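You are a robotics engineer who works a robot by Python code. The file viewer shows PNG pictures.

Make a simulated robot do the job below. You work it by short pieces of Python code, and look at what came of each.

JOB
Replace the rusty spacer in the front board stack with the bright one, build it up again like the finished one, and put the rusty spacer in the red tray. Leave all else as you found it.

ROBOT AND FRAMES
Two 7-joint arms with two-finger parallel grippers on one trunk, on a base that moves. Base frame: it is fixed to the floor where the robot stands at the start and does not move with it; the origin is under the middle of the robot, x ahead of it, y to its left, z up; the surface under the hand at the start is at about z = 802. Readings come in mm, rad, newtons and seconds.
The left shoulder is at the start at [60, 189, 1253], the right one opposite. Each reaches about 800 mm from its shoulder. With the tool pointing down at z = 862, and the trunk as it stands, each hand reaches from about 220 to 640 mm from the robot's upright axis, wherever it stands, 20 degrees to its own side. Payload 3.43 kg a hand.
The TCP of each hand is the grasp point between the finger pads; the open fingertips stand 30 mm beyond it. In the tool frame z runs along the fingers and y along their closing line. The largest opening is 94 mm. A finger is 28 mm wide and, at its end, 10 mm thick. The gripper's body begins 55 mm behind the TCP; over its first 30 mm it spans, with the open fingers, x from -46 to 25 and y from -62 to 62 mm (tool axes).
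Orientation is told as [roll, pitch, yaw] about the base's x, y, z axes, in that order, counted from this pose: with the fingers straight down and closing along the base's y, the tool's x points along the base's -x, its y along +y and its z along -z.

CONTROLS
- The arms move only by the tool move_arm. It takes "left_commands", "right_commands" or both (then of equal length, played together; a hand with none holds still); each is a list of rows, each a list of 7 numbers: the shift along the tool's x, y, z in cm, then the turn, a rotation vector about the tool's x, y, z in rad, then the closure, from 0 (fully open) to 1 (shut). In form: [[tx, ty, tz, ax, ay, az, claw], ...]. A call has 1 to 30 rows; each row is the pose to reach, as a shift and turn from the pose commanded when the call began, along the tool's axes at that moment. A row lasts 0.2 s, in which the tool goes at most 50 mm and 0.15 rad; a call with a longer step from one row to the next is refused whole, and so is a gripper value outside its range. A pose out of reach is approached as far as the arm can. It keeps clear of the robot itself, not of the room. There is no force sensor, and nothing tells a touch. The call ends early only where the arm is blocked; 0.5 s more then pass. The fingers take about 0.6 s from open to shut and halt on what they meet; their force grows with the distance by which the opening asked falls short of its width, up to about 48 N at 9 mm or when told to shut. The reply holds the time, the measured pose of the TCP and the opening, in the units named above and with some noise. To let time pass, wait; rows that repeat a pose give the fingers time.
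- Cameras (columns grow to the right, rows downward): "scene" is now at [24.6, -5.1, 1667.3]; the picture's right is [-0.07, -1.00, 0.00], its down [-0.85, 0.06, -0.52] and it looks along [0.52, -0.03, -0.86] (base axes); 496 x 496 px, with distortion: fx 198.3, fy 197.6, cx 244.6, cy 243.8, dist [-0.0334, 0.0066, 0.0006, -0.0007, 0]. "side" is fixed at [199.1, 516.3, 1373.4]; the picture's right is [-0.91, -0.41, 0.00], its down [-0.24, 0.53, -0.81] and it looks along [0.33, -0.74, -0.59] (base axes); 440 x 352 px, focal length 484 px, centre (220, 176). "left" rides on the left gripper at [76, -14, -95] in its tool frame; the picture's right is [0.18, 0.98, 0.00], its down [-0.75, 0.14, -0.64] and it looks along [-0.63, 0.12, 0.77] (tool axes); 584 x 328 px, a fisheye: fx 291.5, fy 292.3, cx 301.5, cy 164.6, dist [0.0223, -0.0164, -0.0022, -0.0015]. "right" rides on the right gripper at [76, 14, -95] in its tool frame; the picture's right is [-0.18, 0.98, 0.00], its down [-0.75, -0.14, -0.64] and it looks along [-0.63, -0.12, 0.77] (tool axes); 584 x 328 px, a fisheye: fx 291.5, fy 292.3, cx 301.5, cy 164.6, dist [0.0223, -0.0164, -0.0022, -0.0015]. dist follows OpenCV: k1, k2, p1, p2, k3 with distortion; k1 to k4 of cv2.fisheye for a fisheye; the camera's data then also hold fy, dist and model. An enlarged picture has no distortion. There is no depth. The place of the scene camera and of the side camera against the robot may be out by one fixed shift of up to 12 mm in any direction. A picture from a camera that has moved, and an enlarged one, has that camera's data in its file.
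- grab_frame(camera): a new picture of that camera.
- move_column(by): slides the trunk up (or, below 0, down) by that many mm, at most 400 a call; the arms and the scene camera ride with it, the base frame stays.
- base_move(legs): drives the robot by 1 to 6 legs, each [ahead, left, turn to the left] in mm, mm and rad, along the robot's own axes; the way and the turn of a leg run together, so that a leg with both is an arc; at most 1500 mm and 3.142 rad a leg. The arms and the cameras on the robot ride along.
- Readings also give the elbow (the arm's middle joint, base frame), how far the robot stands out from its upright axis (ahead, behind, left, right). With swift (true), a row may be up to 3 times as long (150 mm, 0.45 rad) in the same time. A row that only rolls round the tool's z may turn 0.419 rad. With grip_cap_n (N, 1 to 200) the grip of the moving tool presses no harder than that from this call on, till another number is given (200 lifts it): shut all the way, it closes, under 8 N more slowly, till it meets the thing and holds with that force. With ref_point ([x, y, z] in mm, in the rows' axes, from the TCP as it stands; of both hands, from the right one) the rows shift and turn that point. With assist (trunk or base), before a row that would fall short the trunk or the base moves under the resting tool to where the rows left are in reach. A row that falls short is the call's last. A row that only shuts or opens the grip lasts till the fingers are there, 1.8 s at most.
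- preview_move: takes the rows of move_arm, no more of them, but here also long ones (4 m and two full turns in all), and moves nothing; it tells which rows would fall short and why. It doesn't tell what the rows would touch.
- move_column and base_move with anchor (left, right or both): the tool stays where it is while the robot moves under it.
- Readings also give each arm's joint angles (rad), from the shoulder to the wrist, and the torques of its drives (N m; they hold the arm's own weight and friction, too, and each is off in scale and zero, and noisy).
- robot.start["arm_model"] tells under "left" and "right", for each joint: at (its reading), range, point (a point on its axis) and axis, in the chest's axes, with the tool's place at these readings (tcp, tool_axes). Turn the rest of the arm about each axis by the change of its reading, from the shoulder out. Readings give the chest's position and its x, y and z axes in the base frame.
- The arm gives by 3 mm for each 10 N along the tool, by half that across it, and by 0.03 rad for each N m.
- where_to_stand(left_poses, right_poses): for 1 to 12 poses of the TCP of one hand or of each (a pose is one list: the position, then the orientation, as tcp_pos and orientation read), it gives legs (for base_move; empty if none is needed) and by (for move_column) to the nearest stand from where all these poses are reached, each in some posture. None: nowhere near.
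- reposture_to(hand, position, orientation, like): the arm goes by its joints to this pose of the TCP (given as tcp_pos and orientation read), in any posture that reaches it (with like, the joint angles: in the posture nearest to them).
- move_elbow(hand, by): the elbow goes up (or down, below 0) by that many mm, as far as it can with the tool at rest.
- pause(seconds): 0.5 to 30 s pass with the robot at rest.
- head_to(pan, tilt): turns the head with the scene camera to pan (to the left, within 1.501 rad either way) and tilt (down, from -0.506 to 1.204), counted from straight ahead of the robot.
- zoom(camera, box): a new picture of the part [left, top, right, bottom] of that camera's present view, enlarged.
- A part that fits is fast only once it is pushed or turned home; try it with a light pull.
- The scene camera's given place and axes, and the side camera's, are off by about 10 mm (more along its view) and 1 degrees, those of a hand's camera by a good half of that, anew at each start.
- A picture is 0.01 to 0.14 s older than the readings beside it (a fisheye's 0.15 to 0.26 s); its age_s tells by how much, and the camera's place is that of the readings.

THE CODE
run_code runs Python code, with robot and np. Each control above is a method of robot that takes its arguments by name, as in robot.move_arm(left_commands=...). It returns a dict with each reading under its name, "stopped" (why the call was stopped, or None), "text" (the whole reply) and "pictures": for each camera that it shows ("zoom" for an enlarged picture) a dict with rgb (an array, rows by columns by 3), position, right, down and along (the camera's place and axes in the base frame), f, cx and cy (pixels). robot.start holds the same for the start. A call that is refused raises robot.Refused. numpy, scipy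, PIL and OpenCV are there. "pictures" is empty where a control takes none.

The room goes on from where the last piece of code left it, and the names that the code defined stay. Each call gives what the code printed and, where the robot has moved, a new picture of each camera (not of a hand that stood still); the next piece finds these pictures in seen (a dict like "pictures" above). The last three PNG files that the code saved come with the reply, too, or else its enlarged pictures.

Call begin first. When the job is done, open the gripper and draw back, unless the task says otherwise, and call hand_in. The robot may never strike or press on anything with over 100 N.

Request:
begin()

```text
The code runs in /workdir/runs/start0.
t: 0.0
left_tcp_pos: [375.3, 174.1, 976.5]
left_orientation: [-0.002, 0.002, 0.001]
left_gripper_width: 94.1
left_joint angles: [-0.049, 0.524, 0.508, 1.936, 0.005, 0.175, 0.044]
left_joint torques: [0.38, -8.68, -9.23, -1.54, 0.19, 0.0, -0.07]
left_elbow: [293.1, 178.3, 1440.4]
right_tcp_pos: [328.0, -122.3, 995.7]
right_orientation: [-0.001, 0.002, 0.001]
right_gripper_width: 94.0
right_joint angles: [-0.248, 0.436, 0.473, 2.133, 0.0, 0.099, 0.248]
right_joint torques: [-1.12, -10.69, -5.42, -1.07, -0.23, -0.04, 0.04]
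right_elbow: [268.5, -139.7, 1467.4]
trunk travel left (down, up): [-825.0, 165.0]
robot x, y, heading: [4.0, 1.1, 0.003]
stands out: [422.0, 255.0, 258.0, 268.0]
chest position: [2.3, 0.5, 1252.8]
chest axes: [[1.0, 0.0, -0.0015], [0.0, 1.0, -0.0002], [0.0015, 0.0002, 1.0]]
head pan, tilt: [-0.066, 1.025]
at 0 s; pictures: scene, right, left, side
```

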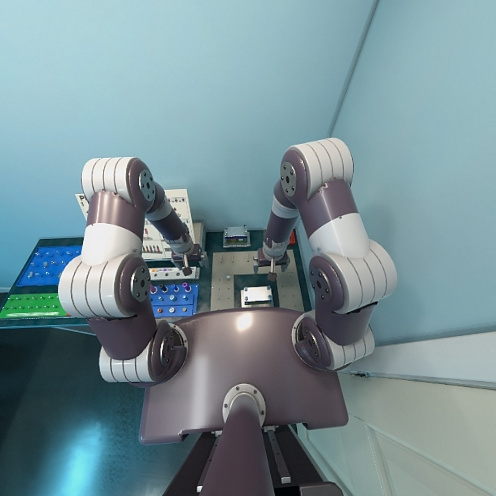

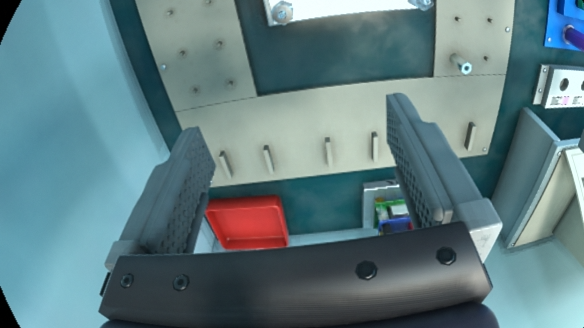

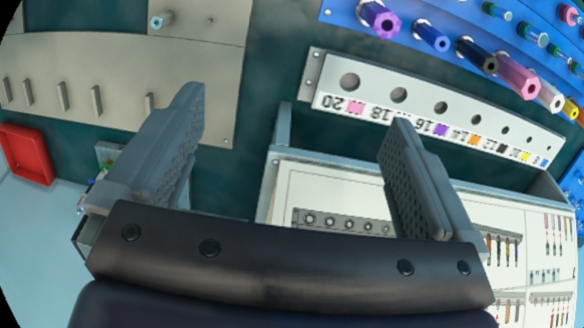

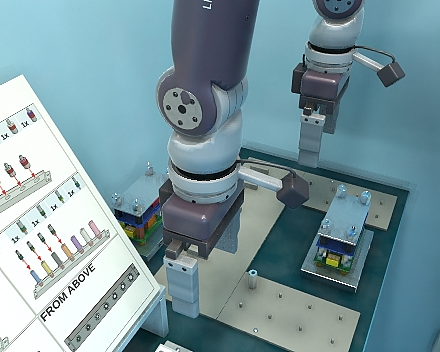

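```python
from PIL import Image
def sv(p,name):
    Image.fromarray(p['rgb']).save(name)
r=robot.zoom(camera='side',box=[280,170,400,300]); sv(r['pictures']['zoom'],'a.png')
r=robot.zoom(camera='side',box=[95,150,195,260]); sv(r['pictures']['zoom'],'b.png')
r=robot.zoom(camera='scene',box=[200,215,310,325]); sv(r['pictures']['zoom'],'c.png')
print(r['text'])
print({k:(v if k!='rgb' else v.shape) for k,v in r['pictures']['zoom'].items()})
print(robot.start.keys())
print(robot.start['arm_model'])
```

```text
4.46 times; it has an f, cx and cy of its own
{'position': array([  24.6,   -5.1, 1667.3]), 'right': array([-6.600e-02, -9.978e-01,  3.000e-04]), 'down': array([-0.8533,  0.0563, -0.5183]), 'along': array([ 0.5172, -0.0345, -0.8552]), 'f': 884.1, 'cx': 200.7, 'cy': 129.3, 'age_s': 0.11, 'rgb': (496, 496, 3)}
dict_keys(['stopped', 'text', 't', 'left_tcp_pos', 'left_orientation', 'left_gripper_width', 'left_joint angles', 'left_joint torques', 'left_elbow', 'right_tcp_pos', 'right_orientation', 'right_gripper_width', 'right_joint angles', 'right_joint torques', 'right_elbow', 'trunk travel left (down, up)', 'robot x, y, heading', 'stands out', 'chest position', 'chest axes', 'head pan, tilt', 'pictures', 'arm_model'])
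{'left': {'at': [-0.04869, 0.5229, 0.50772, 1.93644, 0.00471, 0.17418, 0.04398], 'range': [[-2.25147, 2.25147], [-0.31416, 2.70526], [-0.45379, 1.65806], [0.03491, 2.56563], [-2.86234, 2.86234], [-2.00713, 0.95993], [-3.00197, 3.00197]], 'point': [[58.2, 188.6, -99.5], [58.1, 188.6, 0.5], [137.0, 184.7, 138.2], [290.8, 177.2, 190.4], [340.0, 174.8, 111.2], [372.2, 173.3, -69.9], [372.4, 173.3, -139.9]], 'axis': [[-0.0015, -0.0002, 1.0], [0.0487, 0.9988, 0.0003], [0.0487, 0.9988, 0.0003], [0.0487, 0.9988, 0.0003], [-0.1751, 0.0083, 0.9845], [0.0441, 0.999, -0.0006], [-0.002, 0.0007, 1.0]], 'slides': [False, False, False, False, False, False, False], 'tcp': [372.6, 173.2, -274.9], 'tool_axes': [[-1.0, 0.0001, -0.002], [0.0001, 1.0, -0.0007], [0.002, -0.0007, -1.0]]}, 'right': {'at': [-0.24696, 0.43616, 0.47264, 2.13314, -0.00035, 0.09931, 0.24731], 'range': [[-2.25147, 2.25147], [-0.31416, 2.70526], [-0.45379, 1.65806], [0.03491, 2.56563], [-2.86234, 2.86234], [-2.00713, 0.95993], [-3.00197, 3.00197]], 'point': [[58.2, -189.0, -99.5], [58.1, -189.1, 0.5], [122.9, -172.7, 144.5], [264.9, -136.9, 214.9], [306.8, -126.3, 132.3], [324.8, -121.8, -50.7], [325.0, -121.8, -120.7]], 'axis': [[0.0015, 0.0002, -1.0], [-0.2445, 0.9696, -0.0002], [-0.2445, 0.9696, -0.0002], [-0.2445, 0.9696, -0.0002], [0.0981, 0.0245, -0.9949], [-0.2449, 0.9695, -0.0002], [0.002, 0.0002, -1.0]], 'slides': [False, False, False, False, False, False, False], 'tcp': [325.3, -121.7, -255.7], 'tool_axes': [[-1.0, 0.0, -0.002], [0.0, 1.0, 0.0002], [0.002, 0.0002, -1.0]]}}
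at 0 s; pictures: a.png, b.png, c.png
```

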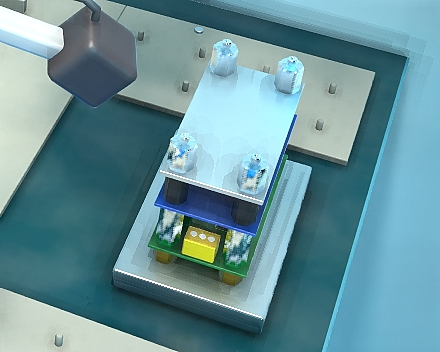

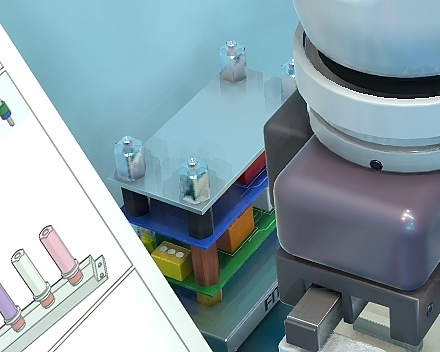

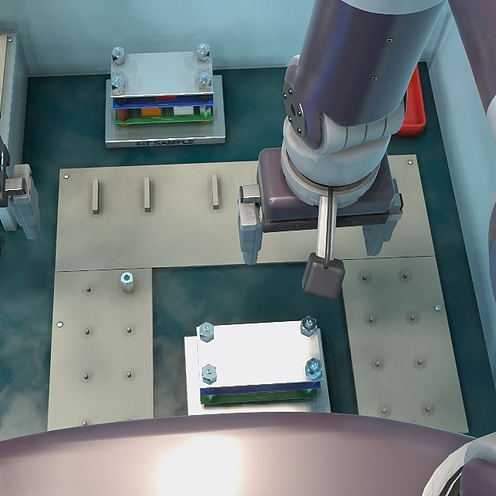

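```python
import cv2
from scipy.spatial.transform import Rotation as Rot
for k,p in robot.start['pictures'].items():
    print(k,{a:(v if a!='rgb' else v.shape) for a,v in p.items()})
r=robot.zoom(camera='side',box=[310,175,380,285]); sv(r['pictures']['zoom'],'a.png')
r=robot.zoom(camera='scene',box=[215,220,260,255]); sv(r['pictures']['zoom'],'b.png')
r=robot.zoom(camera='right',box=[340,165,450,245]); sv(r['pictures']['zoom'],'c.png')
print({k:(v if k!='rgb' else v.shape) for k,v in r['pictures']['zoom'].items()})
```

```text
scene {'position': array([  24.6,   -5.1, 1667.3]), 'right': array([-6.600e-02, -9.978e-01,  3.000e-04]), 'down': array([-0.8533,  0.0563, -0.5183]), 'along': array([ 0.5172, -0.0345, -0.8552]), 'f': 198.3, 'cx': 244.6, 'cy': 243.8, 'fy': 197.6, 'dist': array([-0.0334,  0.0066,  0.0006, -0.0007,  0.    ]), 'model': 'radial', 'age_s': 0.11, 'rgb': (496, 496, 3)}
right {'position': array([ 252.5, -106.3, 1091.2]), 'right': array([ 1.845e-01,  9.828e-01, -5.000e-04]), 'down': array([ 0.754 , -0.1411,  0.6415]), 'along': array([ 0.6305, -0.1188, -0.7671]), 'f': 291.5, 'cx': 301.5, 'cy': 164.6, 'fy': 292.3, 'dist': array([ 0.0223, -0.0164, -0.0022, -0.0015]), 'model': 'fisheye', 'age_s': 0.191, 'rgb': (328, 584, 3)}
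left {'position': array([ 298. ,  159.4, 1070.5]), 'right': array([-1.844e-01,  9.828e-01,  8.000e-04]), 'down': array([0.7539, 0.1409, 0.6417]), 'along': array([ 0.6305,  0.1189, -0.767 ]), 'f': 291.5, 'cx': 301.5, 'cy': 164.6, 'fy': 292.3, 'dist': array([ 0.0223, -0.0164, -0.0022, -0.0015]), 'model': 'fisheye', 'age_s': 0.216, 'rgb': (328, 584, 3)}
side {'position': array([ 199.1,  516.3, 1373.4]), 'right': array([-0.9111, -0.4122,  0.    ]), 'down': array([-0.2415,  0.5338, -0.8104]), 'along': array([ 0.334 , -0.7383, -0.5859]), 'f': 483.6, 'cx': 220.0, 'cy': 176.0, 'age_s': 0.127, 'rgb': (352, 440, 3)}
{'position': array([ 252.5, -106.3, 1091.2]), 'right': array([ 1.845e-01,  9.828e-01, -5.000e-04]), 'down': array([ 0.754 , -0.1411,  0.6415]), 'along': array([ 0.6305, -0.1188, -0.7671]), 'f': 1332.5, 'cx': -177.0, 'cy': 85.5, 'age_s': 0.191, 'rgb': (584, 584, 3)}
at 0 s; pictures: a.png, b.png, c.png
```

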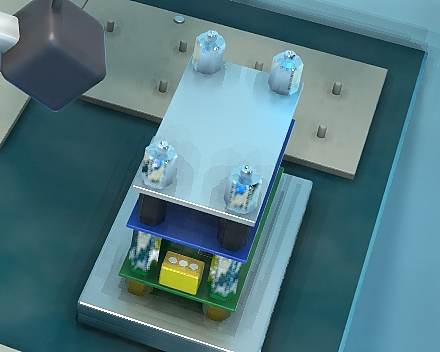

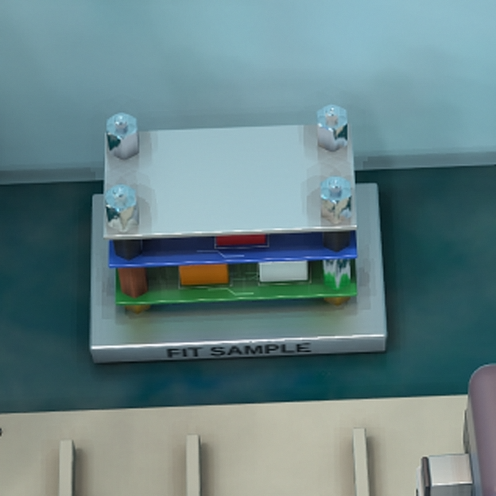

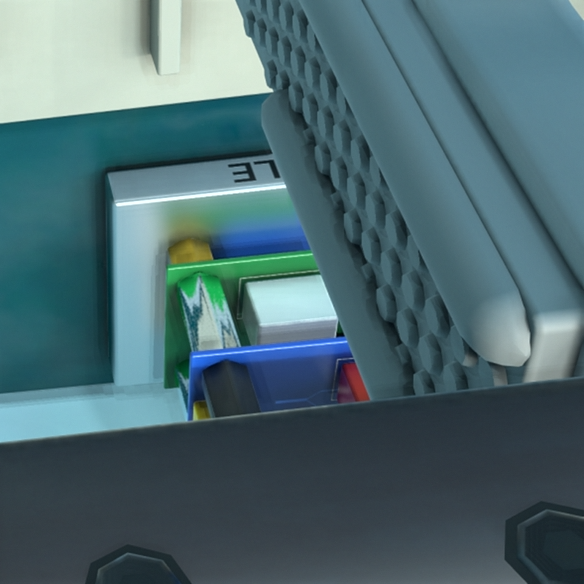

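```python
R0=np.diag([-1.,1,-1])
def ori2R(o): return Rot.from_euler('xyz',o).as_matrix()@R0
def R2ori(R): return Rot.from_matrix(R@R0.T).as_euler('xyz')
def ray(p,u,v):
    fx=p['f']; fy=p.get('fy',fx)
    K=np.array([[fx,0,p['cx']],[0,fy,p['cy']],[0,0,1.]])
    pt=np.array([[[u,v]]],float)
    m=p.get('model')
    if m=='fisheye': x,y=cv2.fisheye.undistortPoints(pt,K,np.array(p['dist'],float))[0,0]
    elif m=='radial': x,y=cv2.undistortPoints(pt,K,np.array(p['dist'],float))[0,0]
    else: x,y=(u-p['cx'])/fx,(v-p['cy'])/fy
    d=x*np.array(p['right'])+y*np.array(p['down'])+np.array(p['along'])
    return np.array(p['position'],float),d/np.linalg.norm(d)
def onz(p,u,v,z):
    o,d=ray(p,u,v); return o+d*(z-o[2])/d[2]
def proj(p,X):
    X=np.atleast_2d(X)-np.array(p['position'])
    c=np.stack([X@p['right'],X@p['down'],X@p['along']],1)
    fx=p['f']; fy=p.get('fy',fx)
    K=np.array([[fx,0,p['cx']],[0,fy,p['cy']],[0,0,1.]])
    m=p.get('model')
    if m=='fisheye': return cv2.fisheye.projectPoints(c.reshape(-1,1,3),np.zeros(3),np.zeros(3),K,np.array(p['dist'],float))[0].reshape(-1,2)
    if m=='radial': return cv2.projectPoints(c.reshape(-1,1,3),np.zeros(3),np.zeros(3),K,np.array(p['dist'],float))[0].reshape(-1,2)
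    return np.stack([c[:,0]/c[:,2]*fx+p['cx'],c[:,1]/c[:,2]*fy+p['cy']],1)
def tri(obs):
    A=np.zeros((3,3));b=np.zeros(3);rs=[]
    for p,u,v in obs:
        o,d=ray(p,u,v); M=np.eye(3)-np.outer(d,d);A+=M;b+=M@o;rs.append((o,M))
    X=np.linalg.solve(A,b)
    return X,[round(float(np.linalg.norm(M@(X-o))),2) for o,M in rs]
np.set_printoptions(precision=2,suppress=True,linewidth=160)
S=robot.start['pictures']
zs=robot.zoom(camera='scene',box=[200,215,310,325])['pictures']['zoom']
zd=robot.zoom(camera='side',box=[280,170,400,300])['pictures']['zoom']
for n,a,b in [('FL',(209,369),(253,160)),('FR',(313,365),(291,60)),('BL',(206,328),(181,138)),('BR',(310,321),(225,43))]:
    print(n,tri([(zs,*a),(zd,*b)]))
print('spacer',tri([(zs,127,277),(S['side'],253,272),(S['right'],466,68),(S['left'],156,22)]))
for n,a in [('tray',(415,110)),('matFL',(60,168)),('matFR',(417,155)),('sample',(165,145))]:
    print(n,onz(zs,*a,802))
```

```text
FL (array([240.09, -26.64, 911.36]), [1.02, 1.02])
FR (array([ 237.21, -115.75,  915.09]), [0.42, 0.42])
BL (array([277.43, -26.76, 912.1 ]), [0.21, 0.21])
BR (array([ 275.94, -118.36,  913.8 ]), [0.95, 0.95])
spacer (array([362.75,  43.15, 834.69]), [3.68, 3.56, 7.06, 3.38])
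tray [ 557.67 -289.76  802.  ]
matFL [507.89 119.83 802.  ]
matFR [ 498.17 -280.52  802.  ]
sample [529.83   1.7  802.  ]
at 0 s; pictures: 008_zoom.png, 009_zoom.png
```

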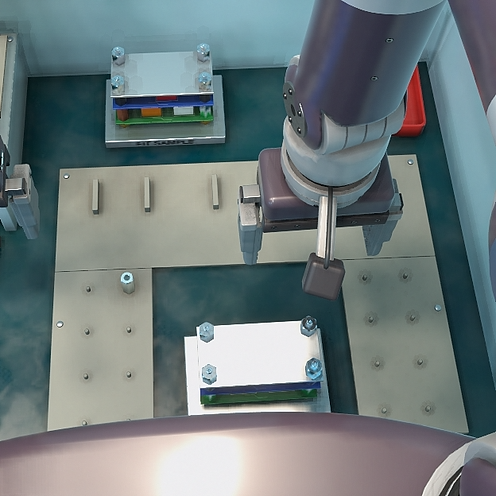

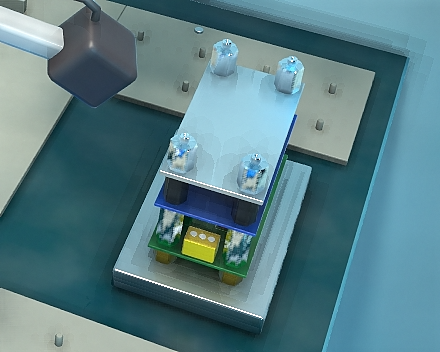

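```python
import time,datetime
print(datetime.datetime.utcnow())
rs=[robot.pause(seconds=0.5) for i in range(8)]
for h in ['left','right']:
    P=np.array([r[h+'_tcp_pos'] for r in rs]);O=np.array([r[h+'_orientation'] for r in rs])
    print(h,P.mean(0),P.std(0),O.mean(0)*1000,O.std(0)*1000, np.std([r[h+'_gripper_width'] for r in rs]))
print(np.array([r['robot x, y, heading'] for r in rs]))
print(np.array([r['chest position'] for r in rs]))
print(rs[-1]['text'])
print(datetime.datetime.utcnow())
```

```text
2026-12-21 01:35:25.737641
left [375.29 174.4  976.7 ] [0.03 0.   0.  ] [-2.  2.  1.] [0. 0. 0.] 0.0
right [ 328.01 -122.    996.  ] [0.03 0.   0.  ] [-1.  2.  1.] [0. 0. 0.] 0.0
[[4.  1.1 0. ]
 [4.  1.1 0. ]
 [4.  1.1 0. ]
 [4.  1.1 0. ]
 [4.  1.1 0. ]
 [4.  1.1 0. ]
 [4.  1.1 0. ]
 [4.  1.1 0. ]]
[[   2.3    0.6 1252.8]
 [   2.3    0.5 1252.8]
 [   2.3    0.5 1252.8]
 [   2.3    0.5 1252.8]
 [   2.3    0.5 1252.8]
 [   2.3    0.5 1252.8]
 [   2.3    0.5 1252.8]
 [   2.3    0.5 1252.8]]
t: 4.1
left_tcp_pos: [375.3, 174.4, 976.7]
left_orientation: [-0.002, 0.002, 0.001]
left_gripper_width: 94.1
left_joint angles: [-0.047, 0.524, 0.508, 1.936, 0.005, 0.176, 0.042]
left_joint torques: [0.3, -8.89, -9.29, -1.57, 0.17, -0.05, -0.06]
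left_elbow: [292.3, 179.7, 1443.1]
right_tcp_pos: [328.0, -122.0, 996.0]
right_orientation: [-0.001, 0.002, 0.001]
right_gripper_width: 94.0
right_joint angles: [-0.248, 0.436, 0.471, 2.133, 0.0, 0.101, 0.248]
right_joint torques: [-1.09, -10.68, -5.71, -1.0, -0.26, -0.05, -0.01]
right_elbow: [266.9, -136.9, 1470.1]
trunk travel left (down, up): [-825.0, 165.0]
robot x, y, heading: [4.0, 1.1, 0.003]
stands out: [422.0, 255.0, 258.0, 268.0]
chest position: [2.3, 0.5, 1252.8]
chest axes: [[1.0, 0.0, -0.0015], [0.0, 1.0, -0.0002], [0.0015, 0.0002, 1.0]]
head pan, tilt: [-0.066, 1.025]
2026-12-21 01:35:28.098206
at 4 s; pictures: scene, side
```

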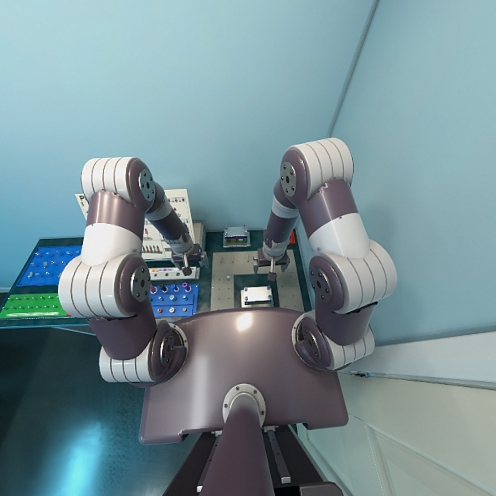

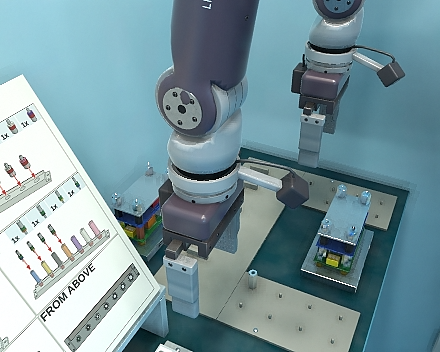

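```python
last=rs[-1]
cmd={h:[np.array(last[h+'_tcp_pos'],float),ori2R(last[h+'_orientation']),0.0] for h in ['left','right']}
def meas(h,r=None):
    r=r or last
    return np.array(r[h+'_tcp_pos'],float),ori2R(r[h+'_orientation'])
def Ryaw(y,pitch=0,roll=0): return ori2R([np.radians(roll),np.radians(pitch),np.radians(y)])
def rows_for(h,wps):
    p0,Rc,g=cmd[h]
    return [list(Rc.T@(p-p0)/10)+list(Rot.from_matrix(Rc.T@R).as_rotvec())+[float(gg)] for p,R,gg in wps]
def play(h,wps,verbose=True,**kw):
    global last
    for i in range(0,len(wps),30):
        ch=wps[i:i+30]
        rows=[[float(x) for x in r] for r in rows_for(h,ch)]
        r=robot.move_arm(**{h+'_commands':rows},**kw)
        last=r
        cmd[h]=[np.array(ch[-1][0],float),ch[-1][1],ch[-1][2]]
        if r['stopped']:
            print('STOPPED',r['stopped']); print(r['text'])
            p,R=meas(h); cmd[h]=[p,R,ch[-1][2]]
            raise RuntimeError('stopped')
    p,R=meas(h)
    e=p-cmd[h][0]; er=Rot.from_matrix(R@cmd[h][1].T).as_rotvec()
    if verbose: print(h,'at',p,'ypr',np.degrees(R2ori(R))[::-1],'err',e,'rerr(mrad)',er*1000,'w',r[h+'_gripper_width'])
    return r
def path(p0,Ra,p,R,g,step=30,rstep=0.13):
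    rv=Rot.from_matrix(R@Ra.T).as_rotvec()
    n=max(1,int(np.ceil(max(np.linalg.norm(p-p0)/step,np.linalg.norm(rv)/rstep))))
    return [(p0+(p-p0)*k/n,Rot.from_rotvec(rv*k/n).as_matrix()@Ra,g) for k in range(1,n+1)]
def go(h,p=None,R=None,g=None,step=30,rstep=0.13,hold=1,**kw):
    p0,Ra,g0=cmd[h]
    p=p0 if p is None else np.array(p,float); R=Ra if R is None else R; g=g0 if g is None else g
    w=path(p0,Ra,p,R,g,step,rstep); w+= [w[-1]]*hold
    return play(h,w,**kw)
def prev(h,p,R):
    rows=[[float(x) for x in r] for r in rows_for(h,[(np.array(p,float),R,cmd[h][2])])]
    return robot.preview_move(**{h+'_commands':rows})['text']
def zoomat(cam,X,half,name=None,p=None):
    p=p or robot.grab_frame(camera=cam)['pictures'][cam]
    u,v=proj(p,np.array(X,float))[0]
    H,W=p['rgb'].shape[:2]
    box=[int(max(0,u-half)),int(max(0,v-half)),int(min(W,u+half)),int(min(H,v+half))]
    z=robot.zoom(camera=cam,box=box)['pictures']['zoom']
    if name: sv(z,name)
    return z
print(prev('right',[215,-85,985],Ryaw(0)))
print(prev('right',[258,-150,985],Ryaw(90)))
print(prev('right',[330,-72,985],Ryaw(170)))
print(prev('right',[330,-72,985],Ryaw(-170)))
```

```text
right hand would fall short: row 1 (row 1: the arm would meet the robot's body; short by 55.0 mm and 0.0 rad; the last pose is in reach with the trunk moved by -100.0 mm; with assist the robot looks for a place from which the rows are in reach)
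every row is in reach
every row is in reach
right hand would fall short: row 1 (row 1: joint 7 at its end (1 is at the shoulder); short by 2.0 mm and 0.105 rad; another posture of the arm reaches the last pose; with assist the robot looks for a place from which the rows are in reach)
at 4 s; pictures: scene, side
```

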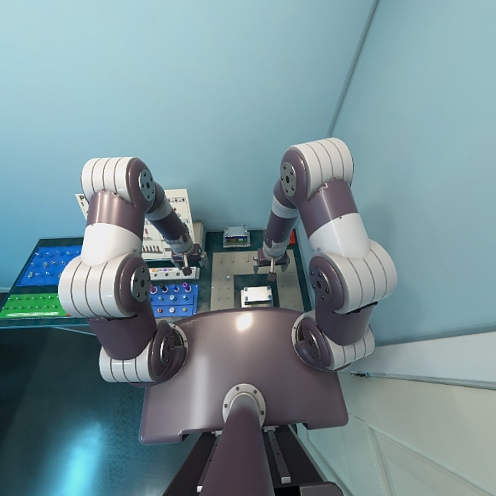

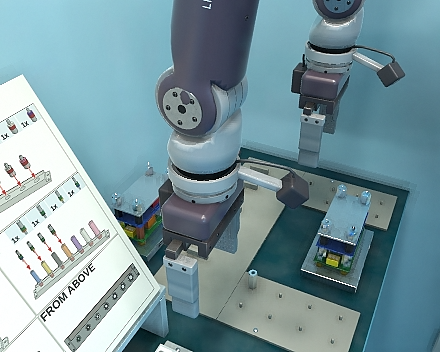

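```python
go('left',cmd['left'][0]+[0,0,40]); go('right',cmd['right'][0]+[0,0,20])
r=robot.base_move(legs=[[-100,0,0]]); last=r; print(r['text'])
last=robot.pause(seconds=1)
for h in cmd: cmd[h][0],cmd[h][1]=meas(h)
print(cmd)
```

```text
left at [ 374.4  171.7 1017.1] ypr [ 0.06  0.11 -0.11] err [-0.9 -2.7  0.4] rerr(mrad) [0. 0. 0.] w 94.1
right at [ 328.1 -123.4 1015.2] ypr [ 0.06  0.11 -0.06] err [ 0.1 -1.4 -0.8] rerr(mrad) [0. 0. 0.] w 94.0
t: 8.6
left_tcp_pos: [268.9, 173.4, 1018.8]
left_orientation: [-0.002, 0.0, 0.001]
left_gripper_width: 94.1
left_joint angles: [-0.052, 0.407, 0.464, 2.0, 0.003, 0.269, 0.049]
left_joint torques: [0.11, -8.09, -9.75, -2.34, 0.17, -0.05, -0.09]
left_elbow: [165.5, 176.6, 1473.5]
right_tcp_pos: [223.1, -123.6, 1017.6]
right_orientation: [-0.001, 0.001, 0.001]
right_gripper_width: 94.0
right_joint angles: [-0.241, 0.375, 0.443, 2.164, 0.0, 0.159, 0.241]
right_joint torques: [-0.6, -9.87, -5.72, -1.62, -0.14, -0.03, -0.02]
right_elbow: [147.9, -142.4, 1482.6]
trunk travel left (down, up): [-825.0, 165.0]
robot x, y, heading: [-100.8, -1.4, 0.005]
stands out: [417.0, 250.0, 258.0, 268.0]
chest position: [-102.5, 0.3, 1252.5]
chest axes: [[1.0, 0.0, 0.0006], [0.0, 1.0, -0.0002], [-0.0006, 0.0002, 1.0]]
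head pan, tilt: [-0.066, 1.025]
{'left': [array([ 271.7,  171.5, 1016.8]), array([[-1., -0., -0.],
       [-0.,  1., -0.],
       [ 0., -0., -1.]]), 0.0], 'right': [array([ 226.8, -123.1, 1015.8]), array([[-1., -0., -0.],
       [-0.,  1., -0.],
       [ 0., -0., -1.]]), 0.0]}
at 10 s; pictures: scene, right, left, side
```

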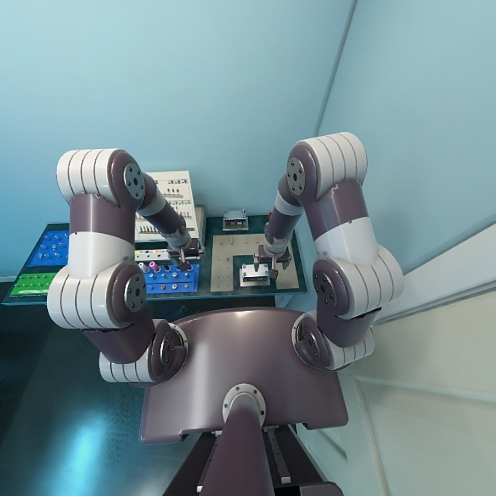

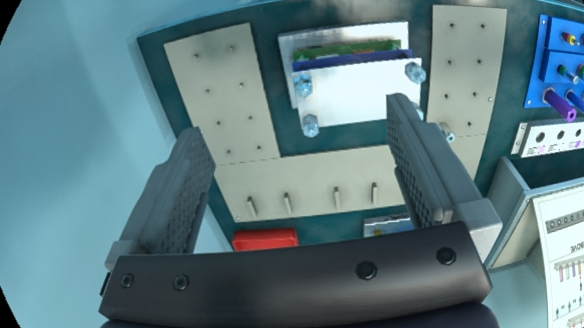

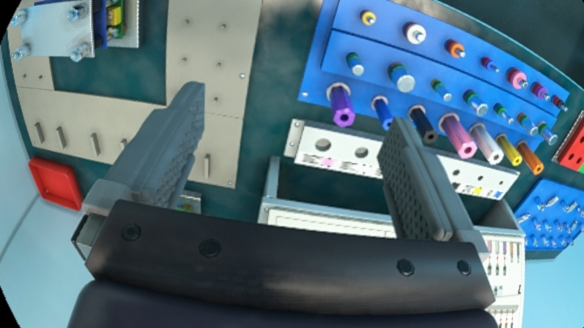

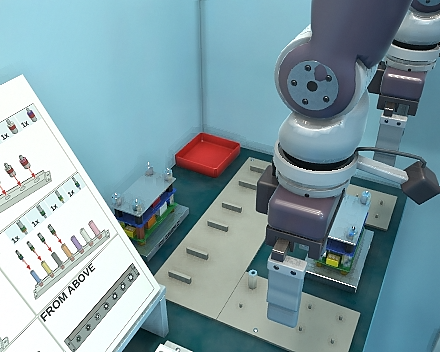

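```python
for i in range(3):
    last=robot.pause(seconds=0.5); print(last['right_tcp_pos'],last['left_tcp_pos'],last['chest position'])
for h in cmd: cmd[h][0],cmd[h][1]=meas(h)
print(prev('right',[180,-85,960],Ryaw(0)))
print(prev('right',[200,-85,970],Ryaw(0,-15)))
z1=zoomat('right',[258,-72,870],75,'a.png')
z2=zoomat('left',[258,-72,870],75,'b.png')
z3=zoomat('side',[570,0,860],50,'c.png')
```

```text
[226.7, -123.0, 1015.8] [271.7, 171.5, 1016.8] [-99.9, 0.1, 1252.6]
[226.6, -123.1, 1015.8] [271.6, 171.5, 1016.8] [-99.9, 0.1, 1252.6]
[226.6, -123.1, 1015.8] [271.6, 171.5, 1016.8] [-100.0, 0.1, 1252.6]
every row is in reach
every row is in reach
at 11 s; pictures: scene, side, a.png, b.png, c.png
```

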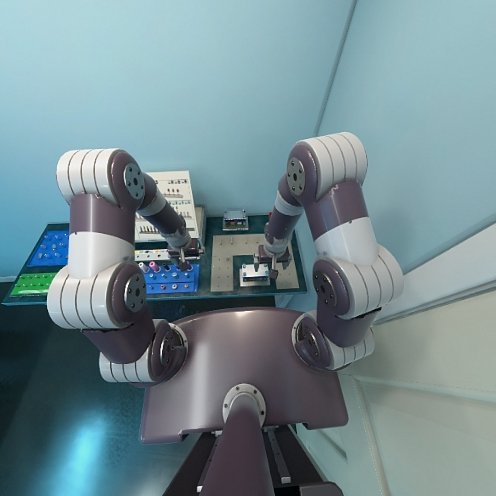

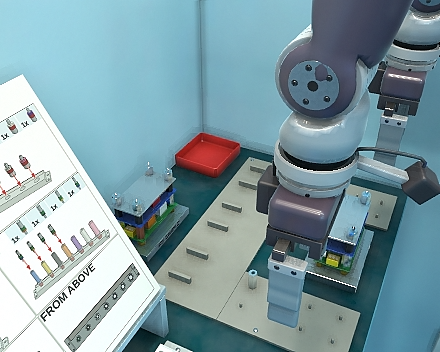

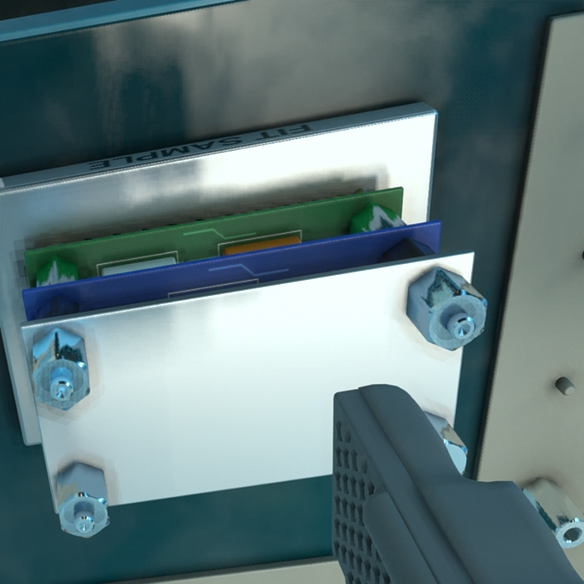

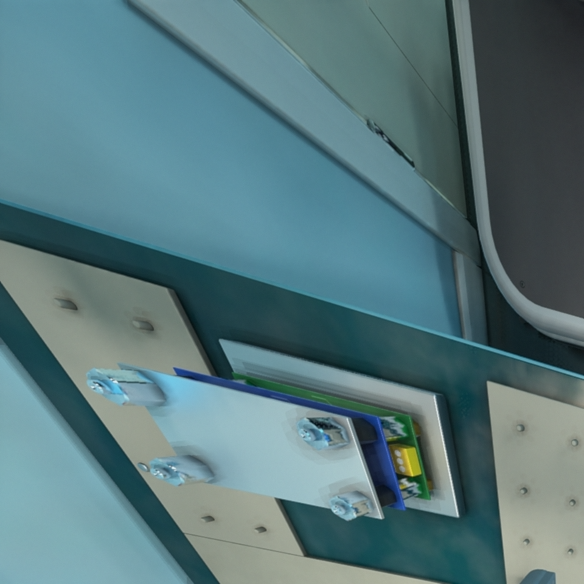

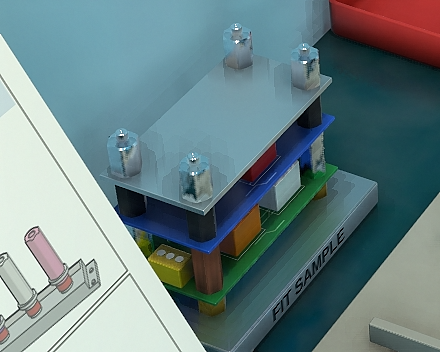

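```python
print(prev('right',[270,-185,960],Ryaw(100)))
go('right',[270,-170,1000],Ryaw(100))
go('right',[270,-190,945],Ryaw(100))
z1=zoomat('right',[258,-100,860],60,'a.png')
```

```text
every row is in reach
right at [ 269.3 -171.1 1001.3] ypr [100.1   -0.11  -0.11] err [-0.7 -1.1  1.3] rerr(mrad) [ 2.32 -1.62  1.67] w 94.0
right at [ 269.3 -193.2  945.4] ypr [99.92 -0.06 -0.06] err [-0.7 -3.2  0.4] rerr(mrad) [ 1.16 -0.81 -1.33] w 94.0
at 15 s; pictures: scene, right, side, a.png
```

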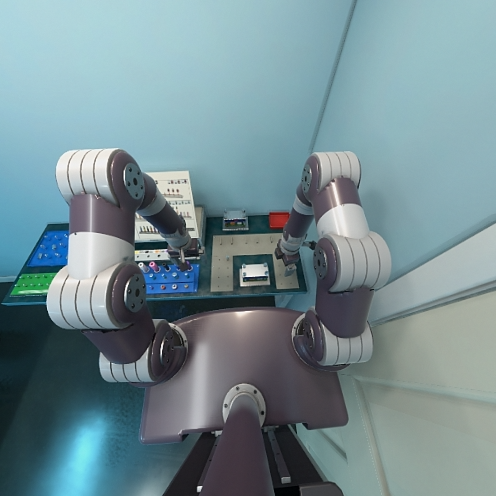

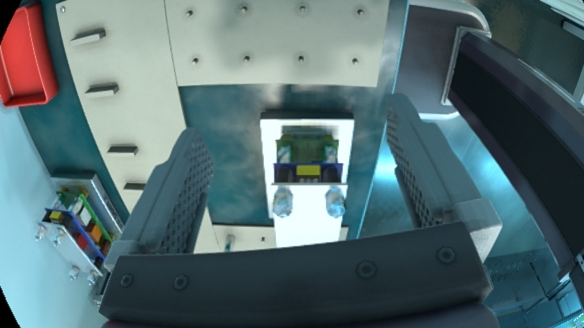

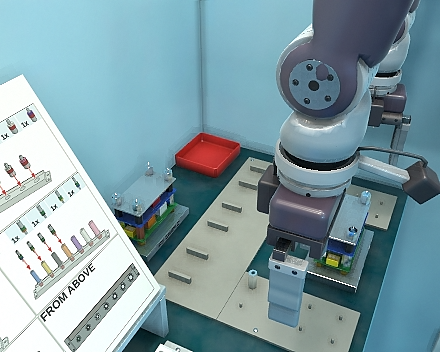

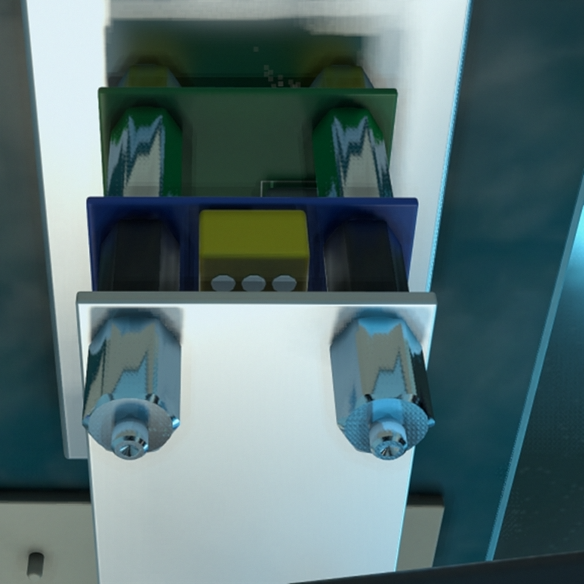

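```python
V={}
V['r1']=z1; V['r1f']=seen['right']
go('right',[270,-190,1000],Ryaw(100))
print(prev('right',[470,-30,960],Ryaw(0)))
go('right',[400,-60,1000],Ryaw(0))
go('right',[455,-25,930],Ryaw(0))
z1=zoomat('right',[575,0,860],75,'a.png'); V['far1']=z1
```

```text
right at [ 268.4 -191.5 1000.6] ypr [99.92 -0.06 -0.06] err [-1.6 -1.5  0.6] rerr(mrad) [ 1.16 -0.81 -1.33] w 94.0
every row is in reach
right at [ 398.7  -60.1 1001.3] ypr [-0.06 -0.17  0.11] err [-1.3 -0.1  1.3] rerr(mrad) [ 2. -3. -1.] w 94.0
right at [454.5 -22.8 930.5] ypr [-0.06 -0.06  0.  ] err [-0.5  2.2  0.5] rerr(mrad) [-0. -1. -1.] w 94.0
at 21 s; pictures: scene, right, side, a.png
```

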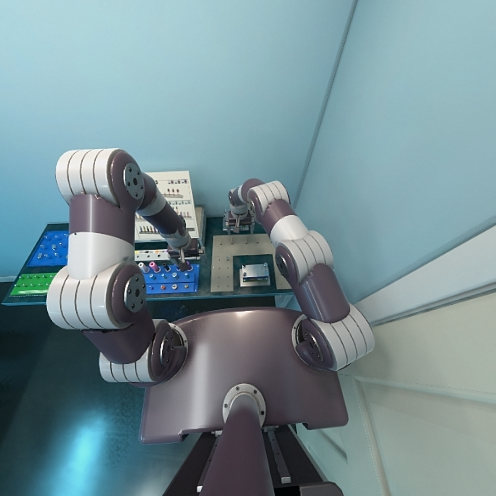

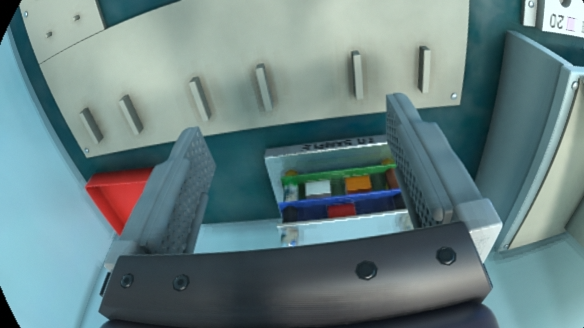

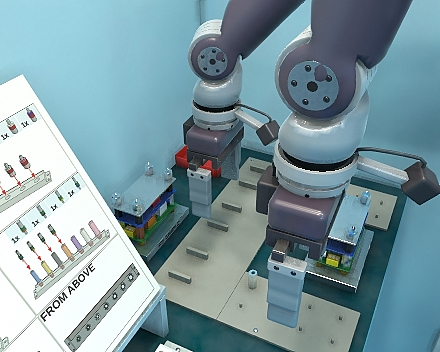

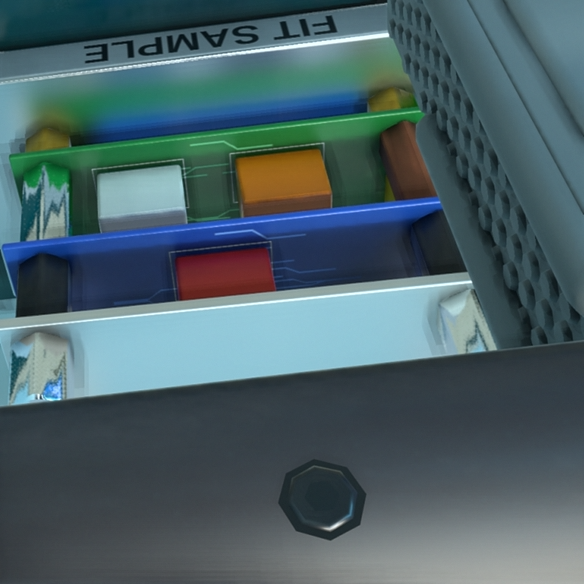

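```python
V['far1f']=seen['right']
go('right',[400,-60,985],Ryaw(0))
go('right',[385,-72,985],Ryaw(90))
print(prev('right',[385,-60,900],Ryaw(170)))
go('right',[385,-72,985],Ryaw(170))
go('right',[375,-75,890],Ryaw(170))
z1=zoomat('right',[258,-72,860],85,'a.png'); V['near_back']=z1
```

```text
right at [399.5 -60.6 985.7] ypr [-0.06 -0.29  0.23] err [-0.5 -0.6  0.7] rerr(mrad) [ 4.   -5.   -0.99] w 94.0
right at [383.2 -71.2 985.5] ypr [89.84 -0.17  0.11] err [-1.8  0.8  0.5] rerr(mrad) [ 3.    2.   -2.79] w 94.0
every row is in reach
right at [385.  -71.6 985.4] ypr [170.05  -0.06   0.17] err [0.  0.4 0.4] rerr(mrad) [-2.78  1.5   0.94] w 94.0
right at [375.6 -74.4 889.6] ypr [169.82  -0.23   0.23] err [ 0.6  0.6 -0.4] rerr(mrad) [-3.24  4.64 -3.05] w 94.0
at 29 s; pictures: scene, right, side, a.png
```

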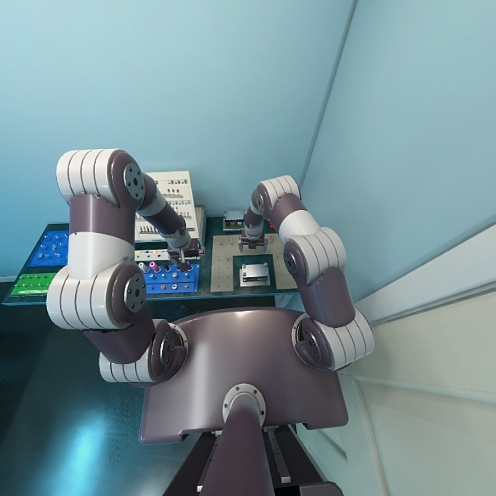

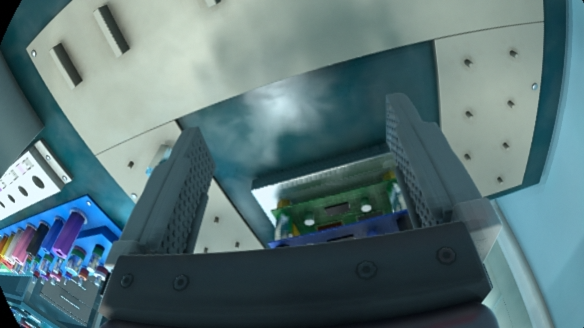

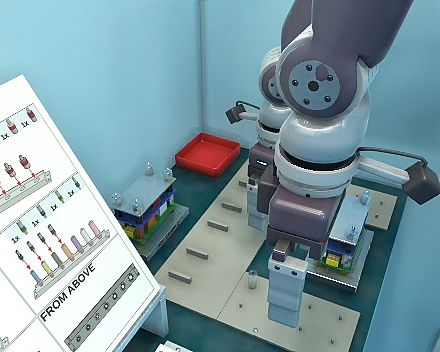

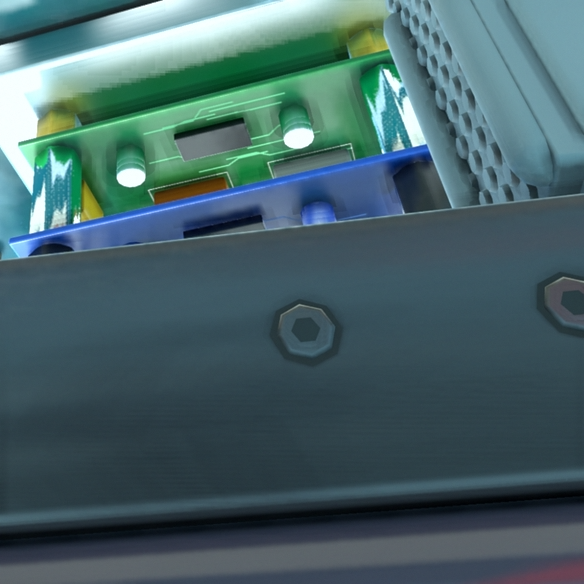

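```python
V['near_backf']=seen['right']
go('right',[385,-72,985],Ryaw(170))
go('right',[330,-72,990],Ryaw(0))
go('right',[165,-85,990],Ryaw(0))
go('right',[165,-85,920],Ryaw(0))
for i in range(4):
    last=robot.pause(seconds=0.5); print(last['right_tcp_pos'],last['chest position'])
z1=zoomat('right',[258,-72,865],85,'a.png'); V['near_front']=z1
```

```text
right at [385.6 -74.4 983.7] ypr [169.88   0.     0.11] err [ 0.6 -2.4 -1.3] rerr(mrad) [-1.97  0.35 -2.06] w 94.0
right at [327.  -72.4 990.1] ypr [ 0.   -0.11  0.  ] err [-3.  -0.4  0.1] rerr(mrad) [ 0. -2. -0.] w 94.0
right at [165.4 -85.4 990.5] ypr [ 0.11 -0.11  0.  ] err [ 0.4 -0.4  0.5] rerr(mrad) [ 0. -2.  2.] w 94.0
right at [163.2 -86.2 920.3] ypr [0.11 0.   0.  ] err [-1.8 -1.2  0.3] rerr(mrad) [-0.  0.  2.] w 94.0
[163.5, -86.1, 920.5] [-102.1, 1.7, 1248.5]
[163.5, -86.1, 920.5] [-102.1, 1.7, 1248.5]
[163.5, -86.1, 920.5] [-102.2, 1.7, 1248.5]
[163.5, -86.1, 920.5] [-102.2, 1.7, 1248.5]
at 41 s; pictures: scene, right, side, a.png
```

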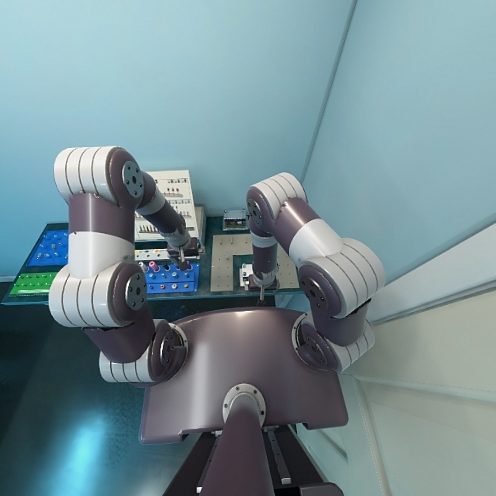

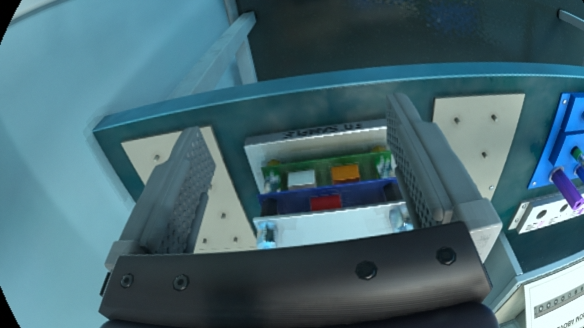

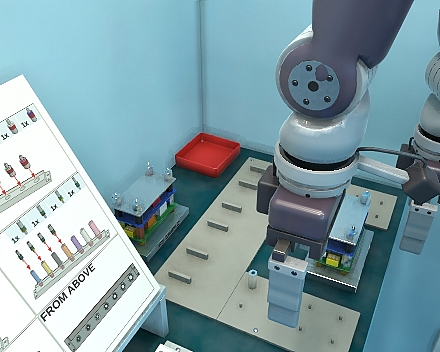

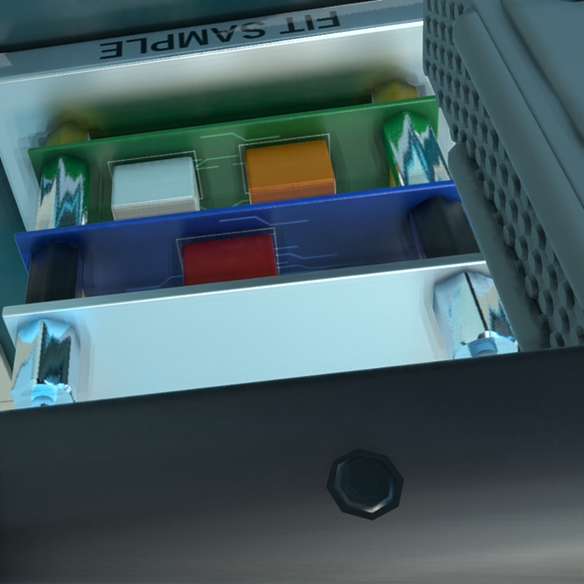

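```python
V['near_frontf']=seen['right']
print('table edge',onz(V['near_frontf'],93,130,802),onz(V['near_frontf'],380,83,802),onz(V['near_frontf'],583,77,802))
go('right',[165,-85,990],Ryaw(0))
go('right',[200,-150,990],Ryaw(60))
go('right',[200,-170,990],Ryaw(120))
V['colA']=robot.grab_frame(camera='right')['pictures']['right']; sv(V['colA'],'a.png')
go('right',[215,-150,990],Ryaw(170))
V['colB']=robot.grab_frame(camera='right')['pictures']['right']; sv(V['colB'],'b.png')
print(robot.where_to_stand(right_poses=[[595,45,960,0,0,0],[595,-45,960,0,0,0],[575,0,980,0,0,1.57],[363,43,850,0,0,0],[560,-230,900,0,0,0]])['text'])
```

```text
table edge [ 176.94 -307.23  802.  ] [189.29 -26.09 802.  ] [196.37 216.9  802.  ]
right at [165.8 -86.2 989.9] ypr [ 0.11 -0.11  0.  ] err [ 0.8 -1.2 -0.1] rerr(mrad) [ 0. -2.  2.] w 94.0
right at [ 199.8 -149.9  988.5] ypr [59.99  0.   -0.06] err [-0.2  0.1 -1.5] rerr(mrad) [-0.5  -0.87 -0.2 ] w 94.0
right at [ 199.8 -171.6  990.1] ypr [120.09   0.    -0.17] err [-0.2 -1.6  0.1] rerr(mrad) [ 1.5 -2.6  1.6] w 94.0
right at [ 214.4 -149.6  991. ] ypr [170.23   0.     0.34] err [-0.6  0.4  1. ] rerr(mrad) [-5.91  1.03  3.94] w 94.0
legs: [[225.0, 75.0, 0.0]]
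by: 0.0
at 48 s; pictures: scene, right, side, a.png, b.png
```

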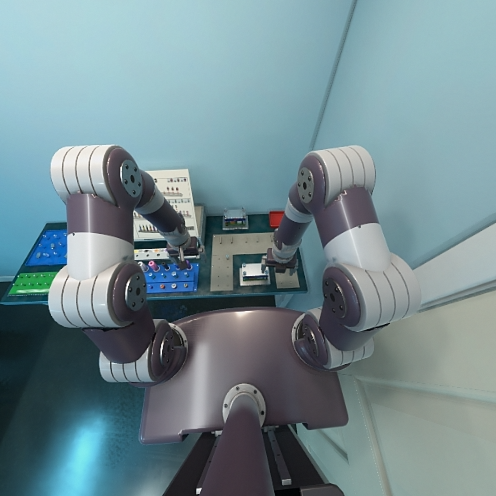

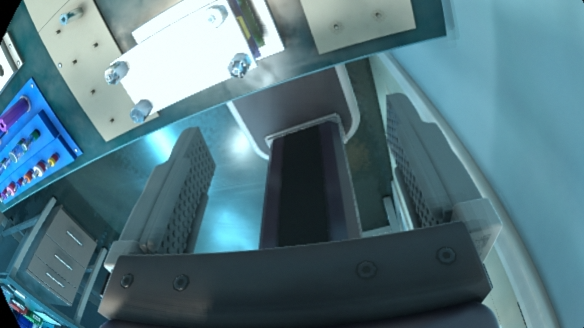

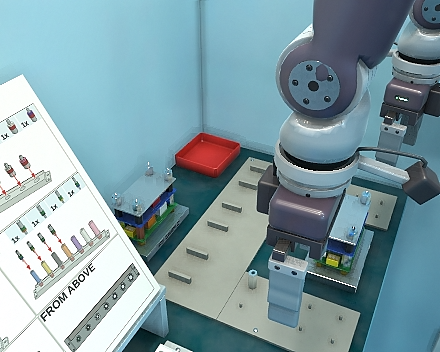

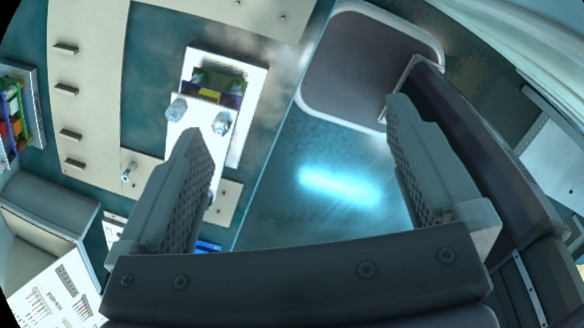

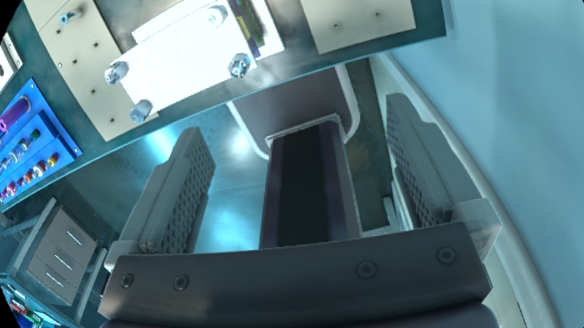

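```python
print(tri([(V['colB'],267,140),(V['colA'],378,120),(V['r1f'],443,103)]))
print(tri([(V['colB'],338,115),(V['colA'],416,55),(V['r1f'],459,27)]))
for z in [250,300]:
  print(z,[onz(V['colA'],u,v,z) for u,v in [(298,100),(335,8),(440,50),(350,127)]])
z1=robot.zoom(camera='right',box=[300,20,470,150])['pictures']['zoom']; sv(z1,'a.png')
sv(V['near_frontf'],'b.png')
```

```text
(array([-129.05,   84.38,  370.51]), [15.83, 3.87, 13.12])
(array([-146.1 , -130.74,  335.81]), [10.91, 2.39, 11.74])
250 [array([ 94.6 , 165.25, 250.  ]), array([  95.82, -146.77,  250.  ]), array([-254.28, -165.12,  250.  ]), array([-105.61,  200.89,  250.  ])]
300 [array([102.45, 140.72, 300.  ]), array([ 103.59, -152.61,  300.  ]), array([-225.53, -169.86,  300.  ]), array([-85.77, 174.23, 300.  ])]
at 48 s; pictures: a.png, b.png
```

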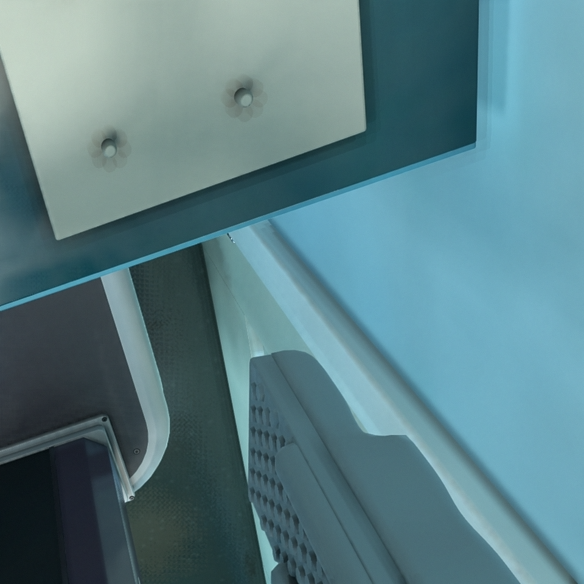

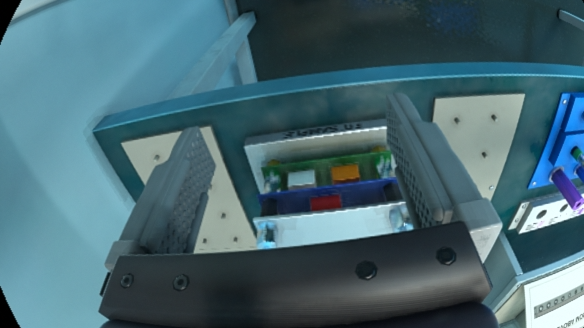

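```python
sc=seen['scene']; sd=seen['side']
print('easel top right',tri([(sc,188,171),(sd,22,76)]))
print('easel bottom right',tri([(sc,198,237),(sd,160,288)]))
print('wall',onz(zs,30,75,802),onz(zs,430,62,802), onz(V['far1f'],215,224,802),onz(V['far1f'],275,219,802))
print(prev('left',[150,270,1020],Ryaw(0)))
print(prev('left',[130,300,1020],Ryaw(-45)))
print(prev('left',[100,330,1020],Ryaw(0)))
```

```text
easel top right (array([ 577.07,  172.55, 1157.46]), [6.31, 6.31])
easel bottom right (array([434.13, 174.24, 901.5 ]), [3.22, 3.22])
wall [636.57 157.46 802.  ] [ 624.02 -320.78  802.  ] [ 639.66 -171.22  802.  ] [641.43 -92.17 802.  ]
every row is in reach
every row is in reach
every row is in reach
at 48 s; pictures: scene, side
```

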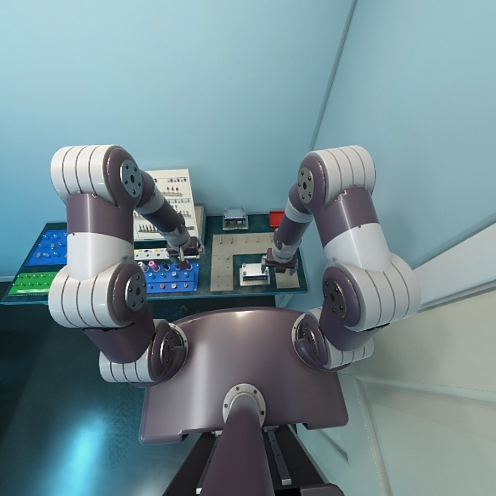

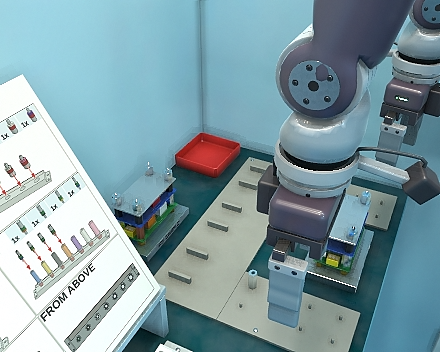

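```python
go('right',[230,-150,1000],Ryaw(0))
print(prev('left',[-20,400,1020],Ryaw(45)))
go('left',[150,300,1020],Ryaw(20))
go('left',[-20,400,1020],Ryaw(60))
print(last['text'])
```

```text
right at [ 230.8 -151.5  999.3] ypr [0.17 0.17 0.23] err [ 0.8 -1.5 -0.7] rerr(mrad) [4.   3.01 2.99] w 94.0
left hand would fall short: row 1 (row 1: the arm would meet the robot's body; short by 221.0 mm and 0.454 rad; another posture of the arm reaches the last pose; with assist the robot looks for a place from which the rows are in reach)
left at [ 149.6  299.5 1021. ] ypr [19.88 -0.29  0.11] err [-0.4 -0.5  1. ] rerr(mrad) [ 3.59 -4.02 -2.06] w 94.1
left at [ -21.1  403.8 1021.1] ypr [59.99  0.11 -0.11] err [-1.1  3.8  1.1] rerr(mrad) [-2.73 -0.73 -0.2 ] w 94.1
t: 57.0
left_tcp_pos: [-21.1, 403.8, 1021.1]
left_orientation: [-0.002, 0.002, 1.047]
left_gripper_width: 94.1
left_joint angles: [1.473, 0.119, 0.553, 2.335, 0.009, 0.134, -0.436]
left_joint torques: [-0.4, -5.87, -7.43, -1.19, 0.22, -0.12, -0.07]
left_elbow: [-28.9, 333.1, 1490.8]
right_tcp_pos: [229.5, -150.1, 998.6]
right_orientation: [-0.001, -0.001, -0.001]
right_gripper_width: 94.0
right_joint angles: [-0.136, 0.271, 0.567, 2.093, 0.007, 0.209, 0.131]
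right_joint torques: [-1.18, -9.5, -5.61, -1.83, -0.31, -0.02, 0.05]
right_elbow: [139.4, -165.3, 1464.5]
left joints allow a turn about the tool's z of: [5.411, -6.283]
trunk travel left (down, up): [-812.0, 178.0]
robot x, y, heading: [-100.6, -1.4, 0.005]
stands out: [378.0, 250.0, 452.0, 265.0]
chest position: [-102.3, 0.9, 1228.6]
chest axes: [[1.0, 0.0, -0.0007], [0.0, 1.0, -0.0007], [0.0007, 0.0007, 1.0]]
head pan, tilt: [-0.066, 1.025]
at 57 s; pictures: scene, right, left, side
```

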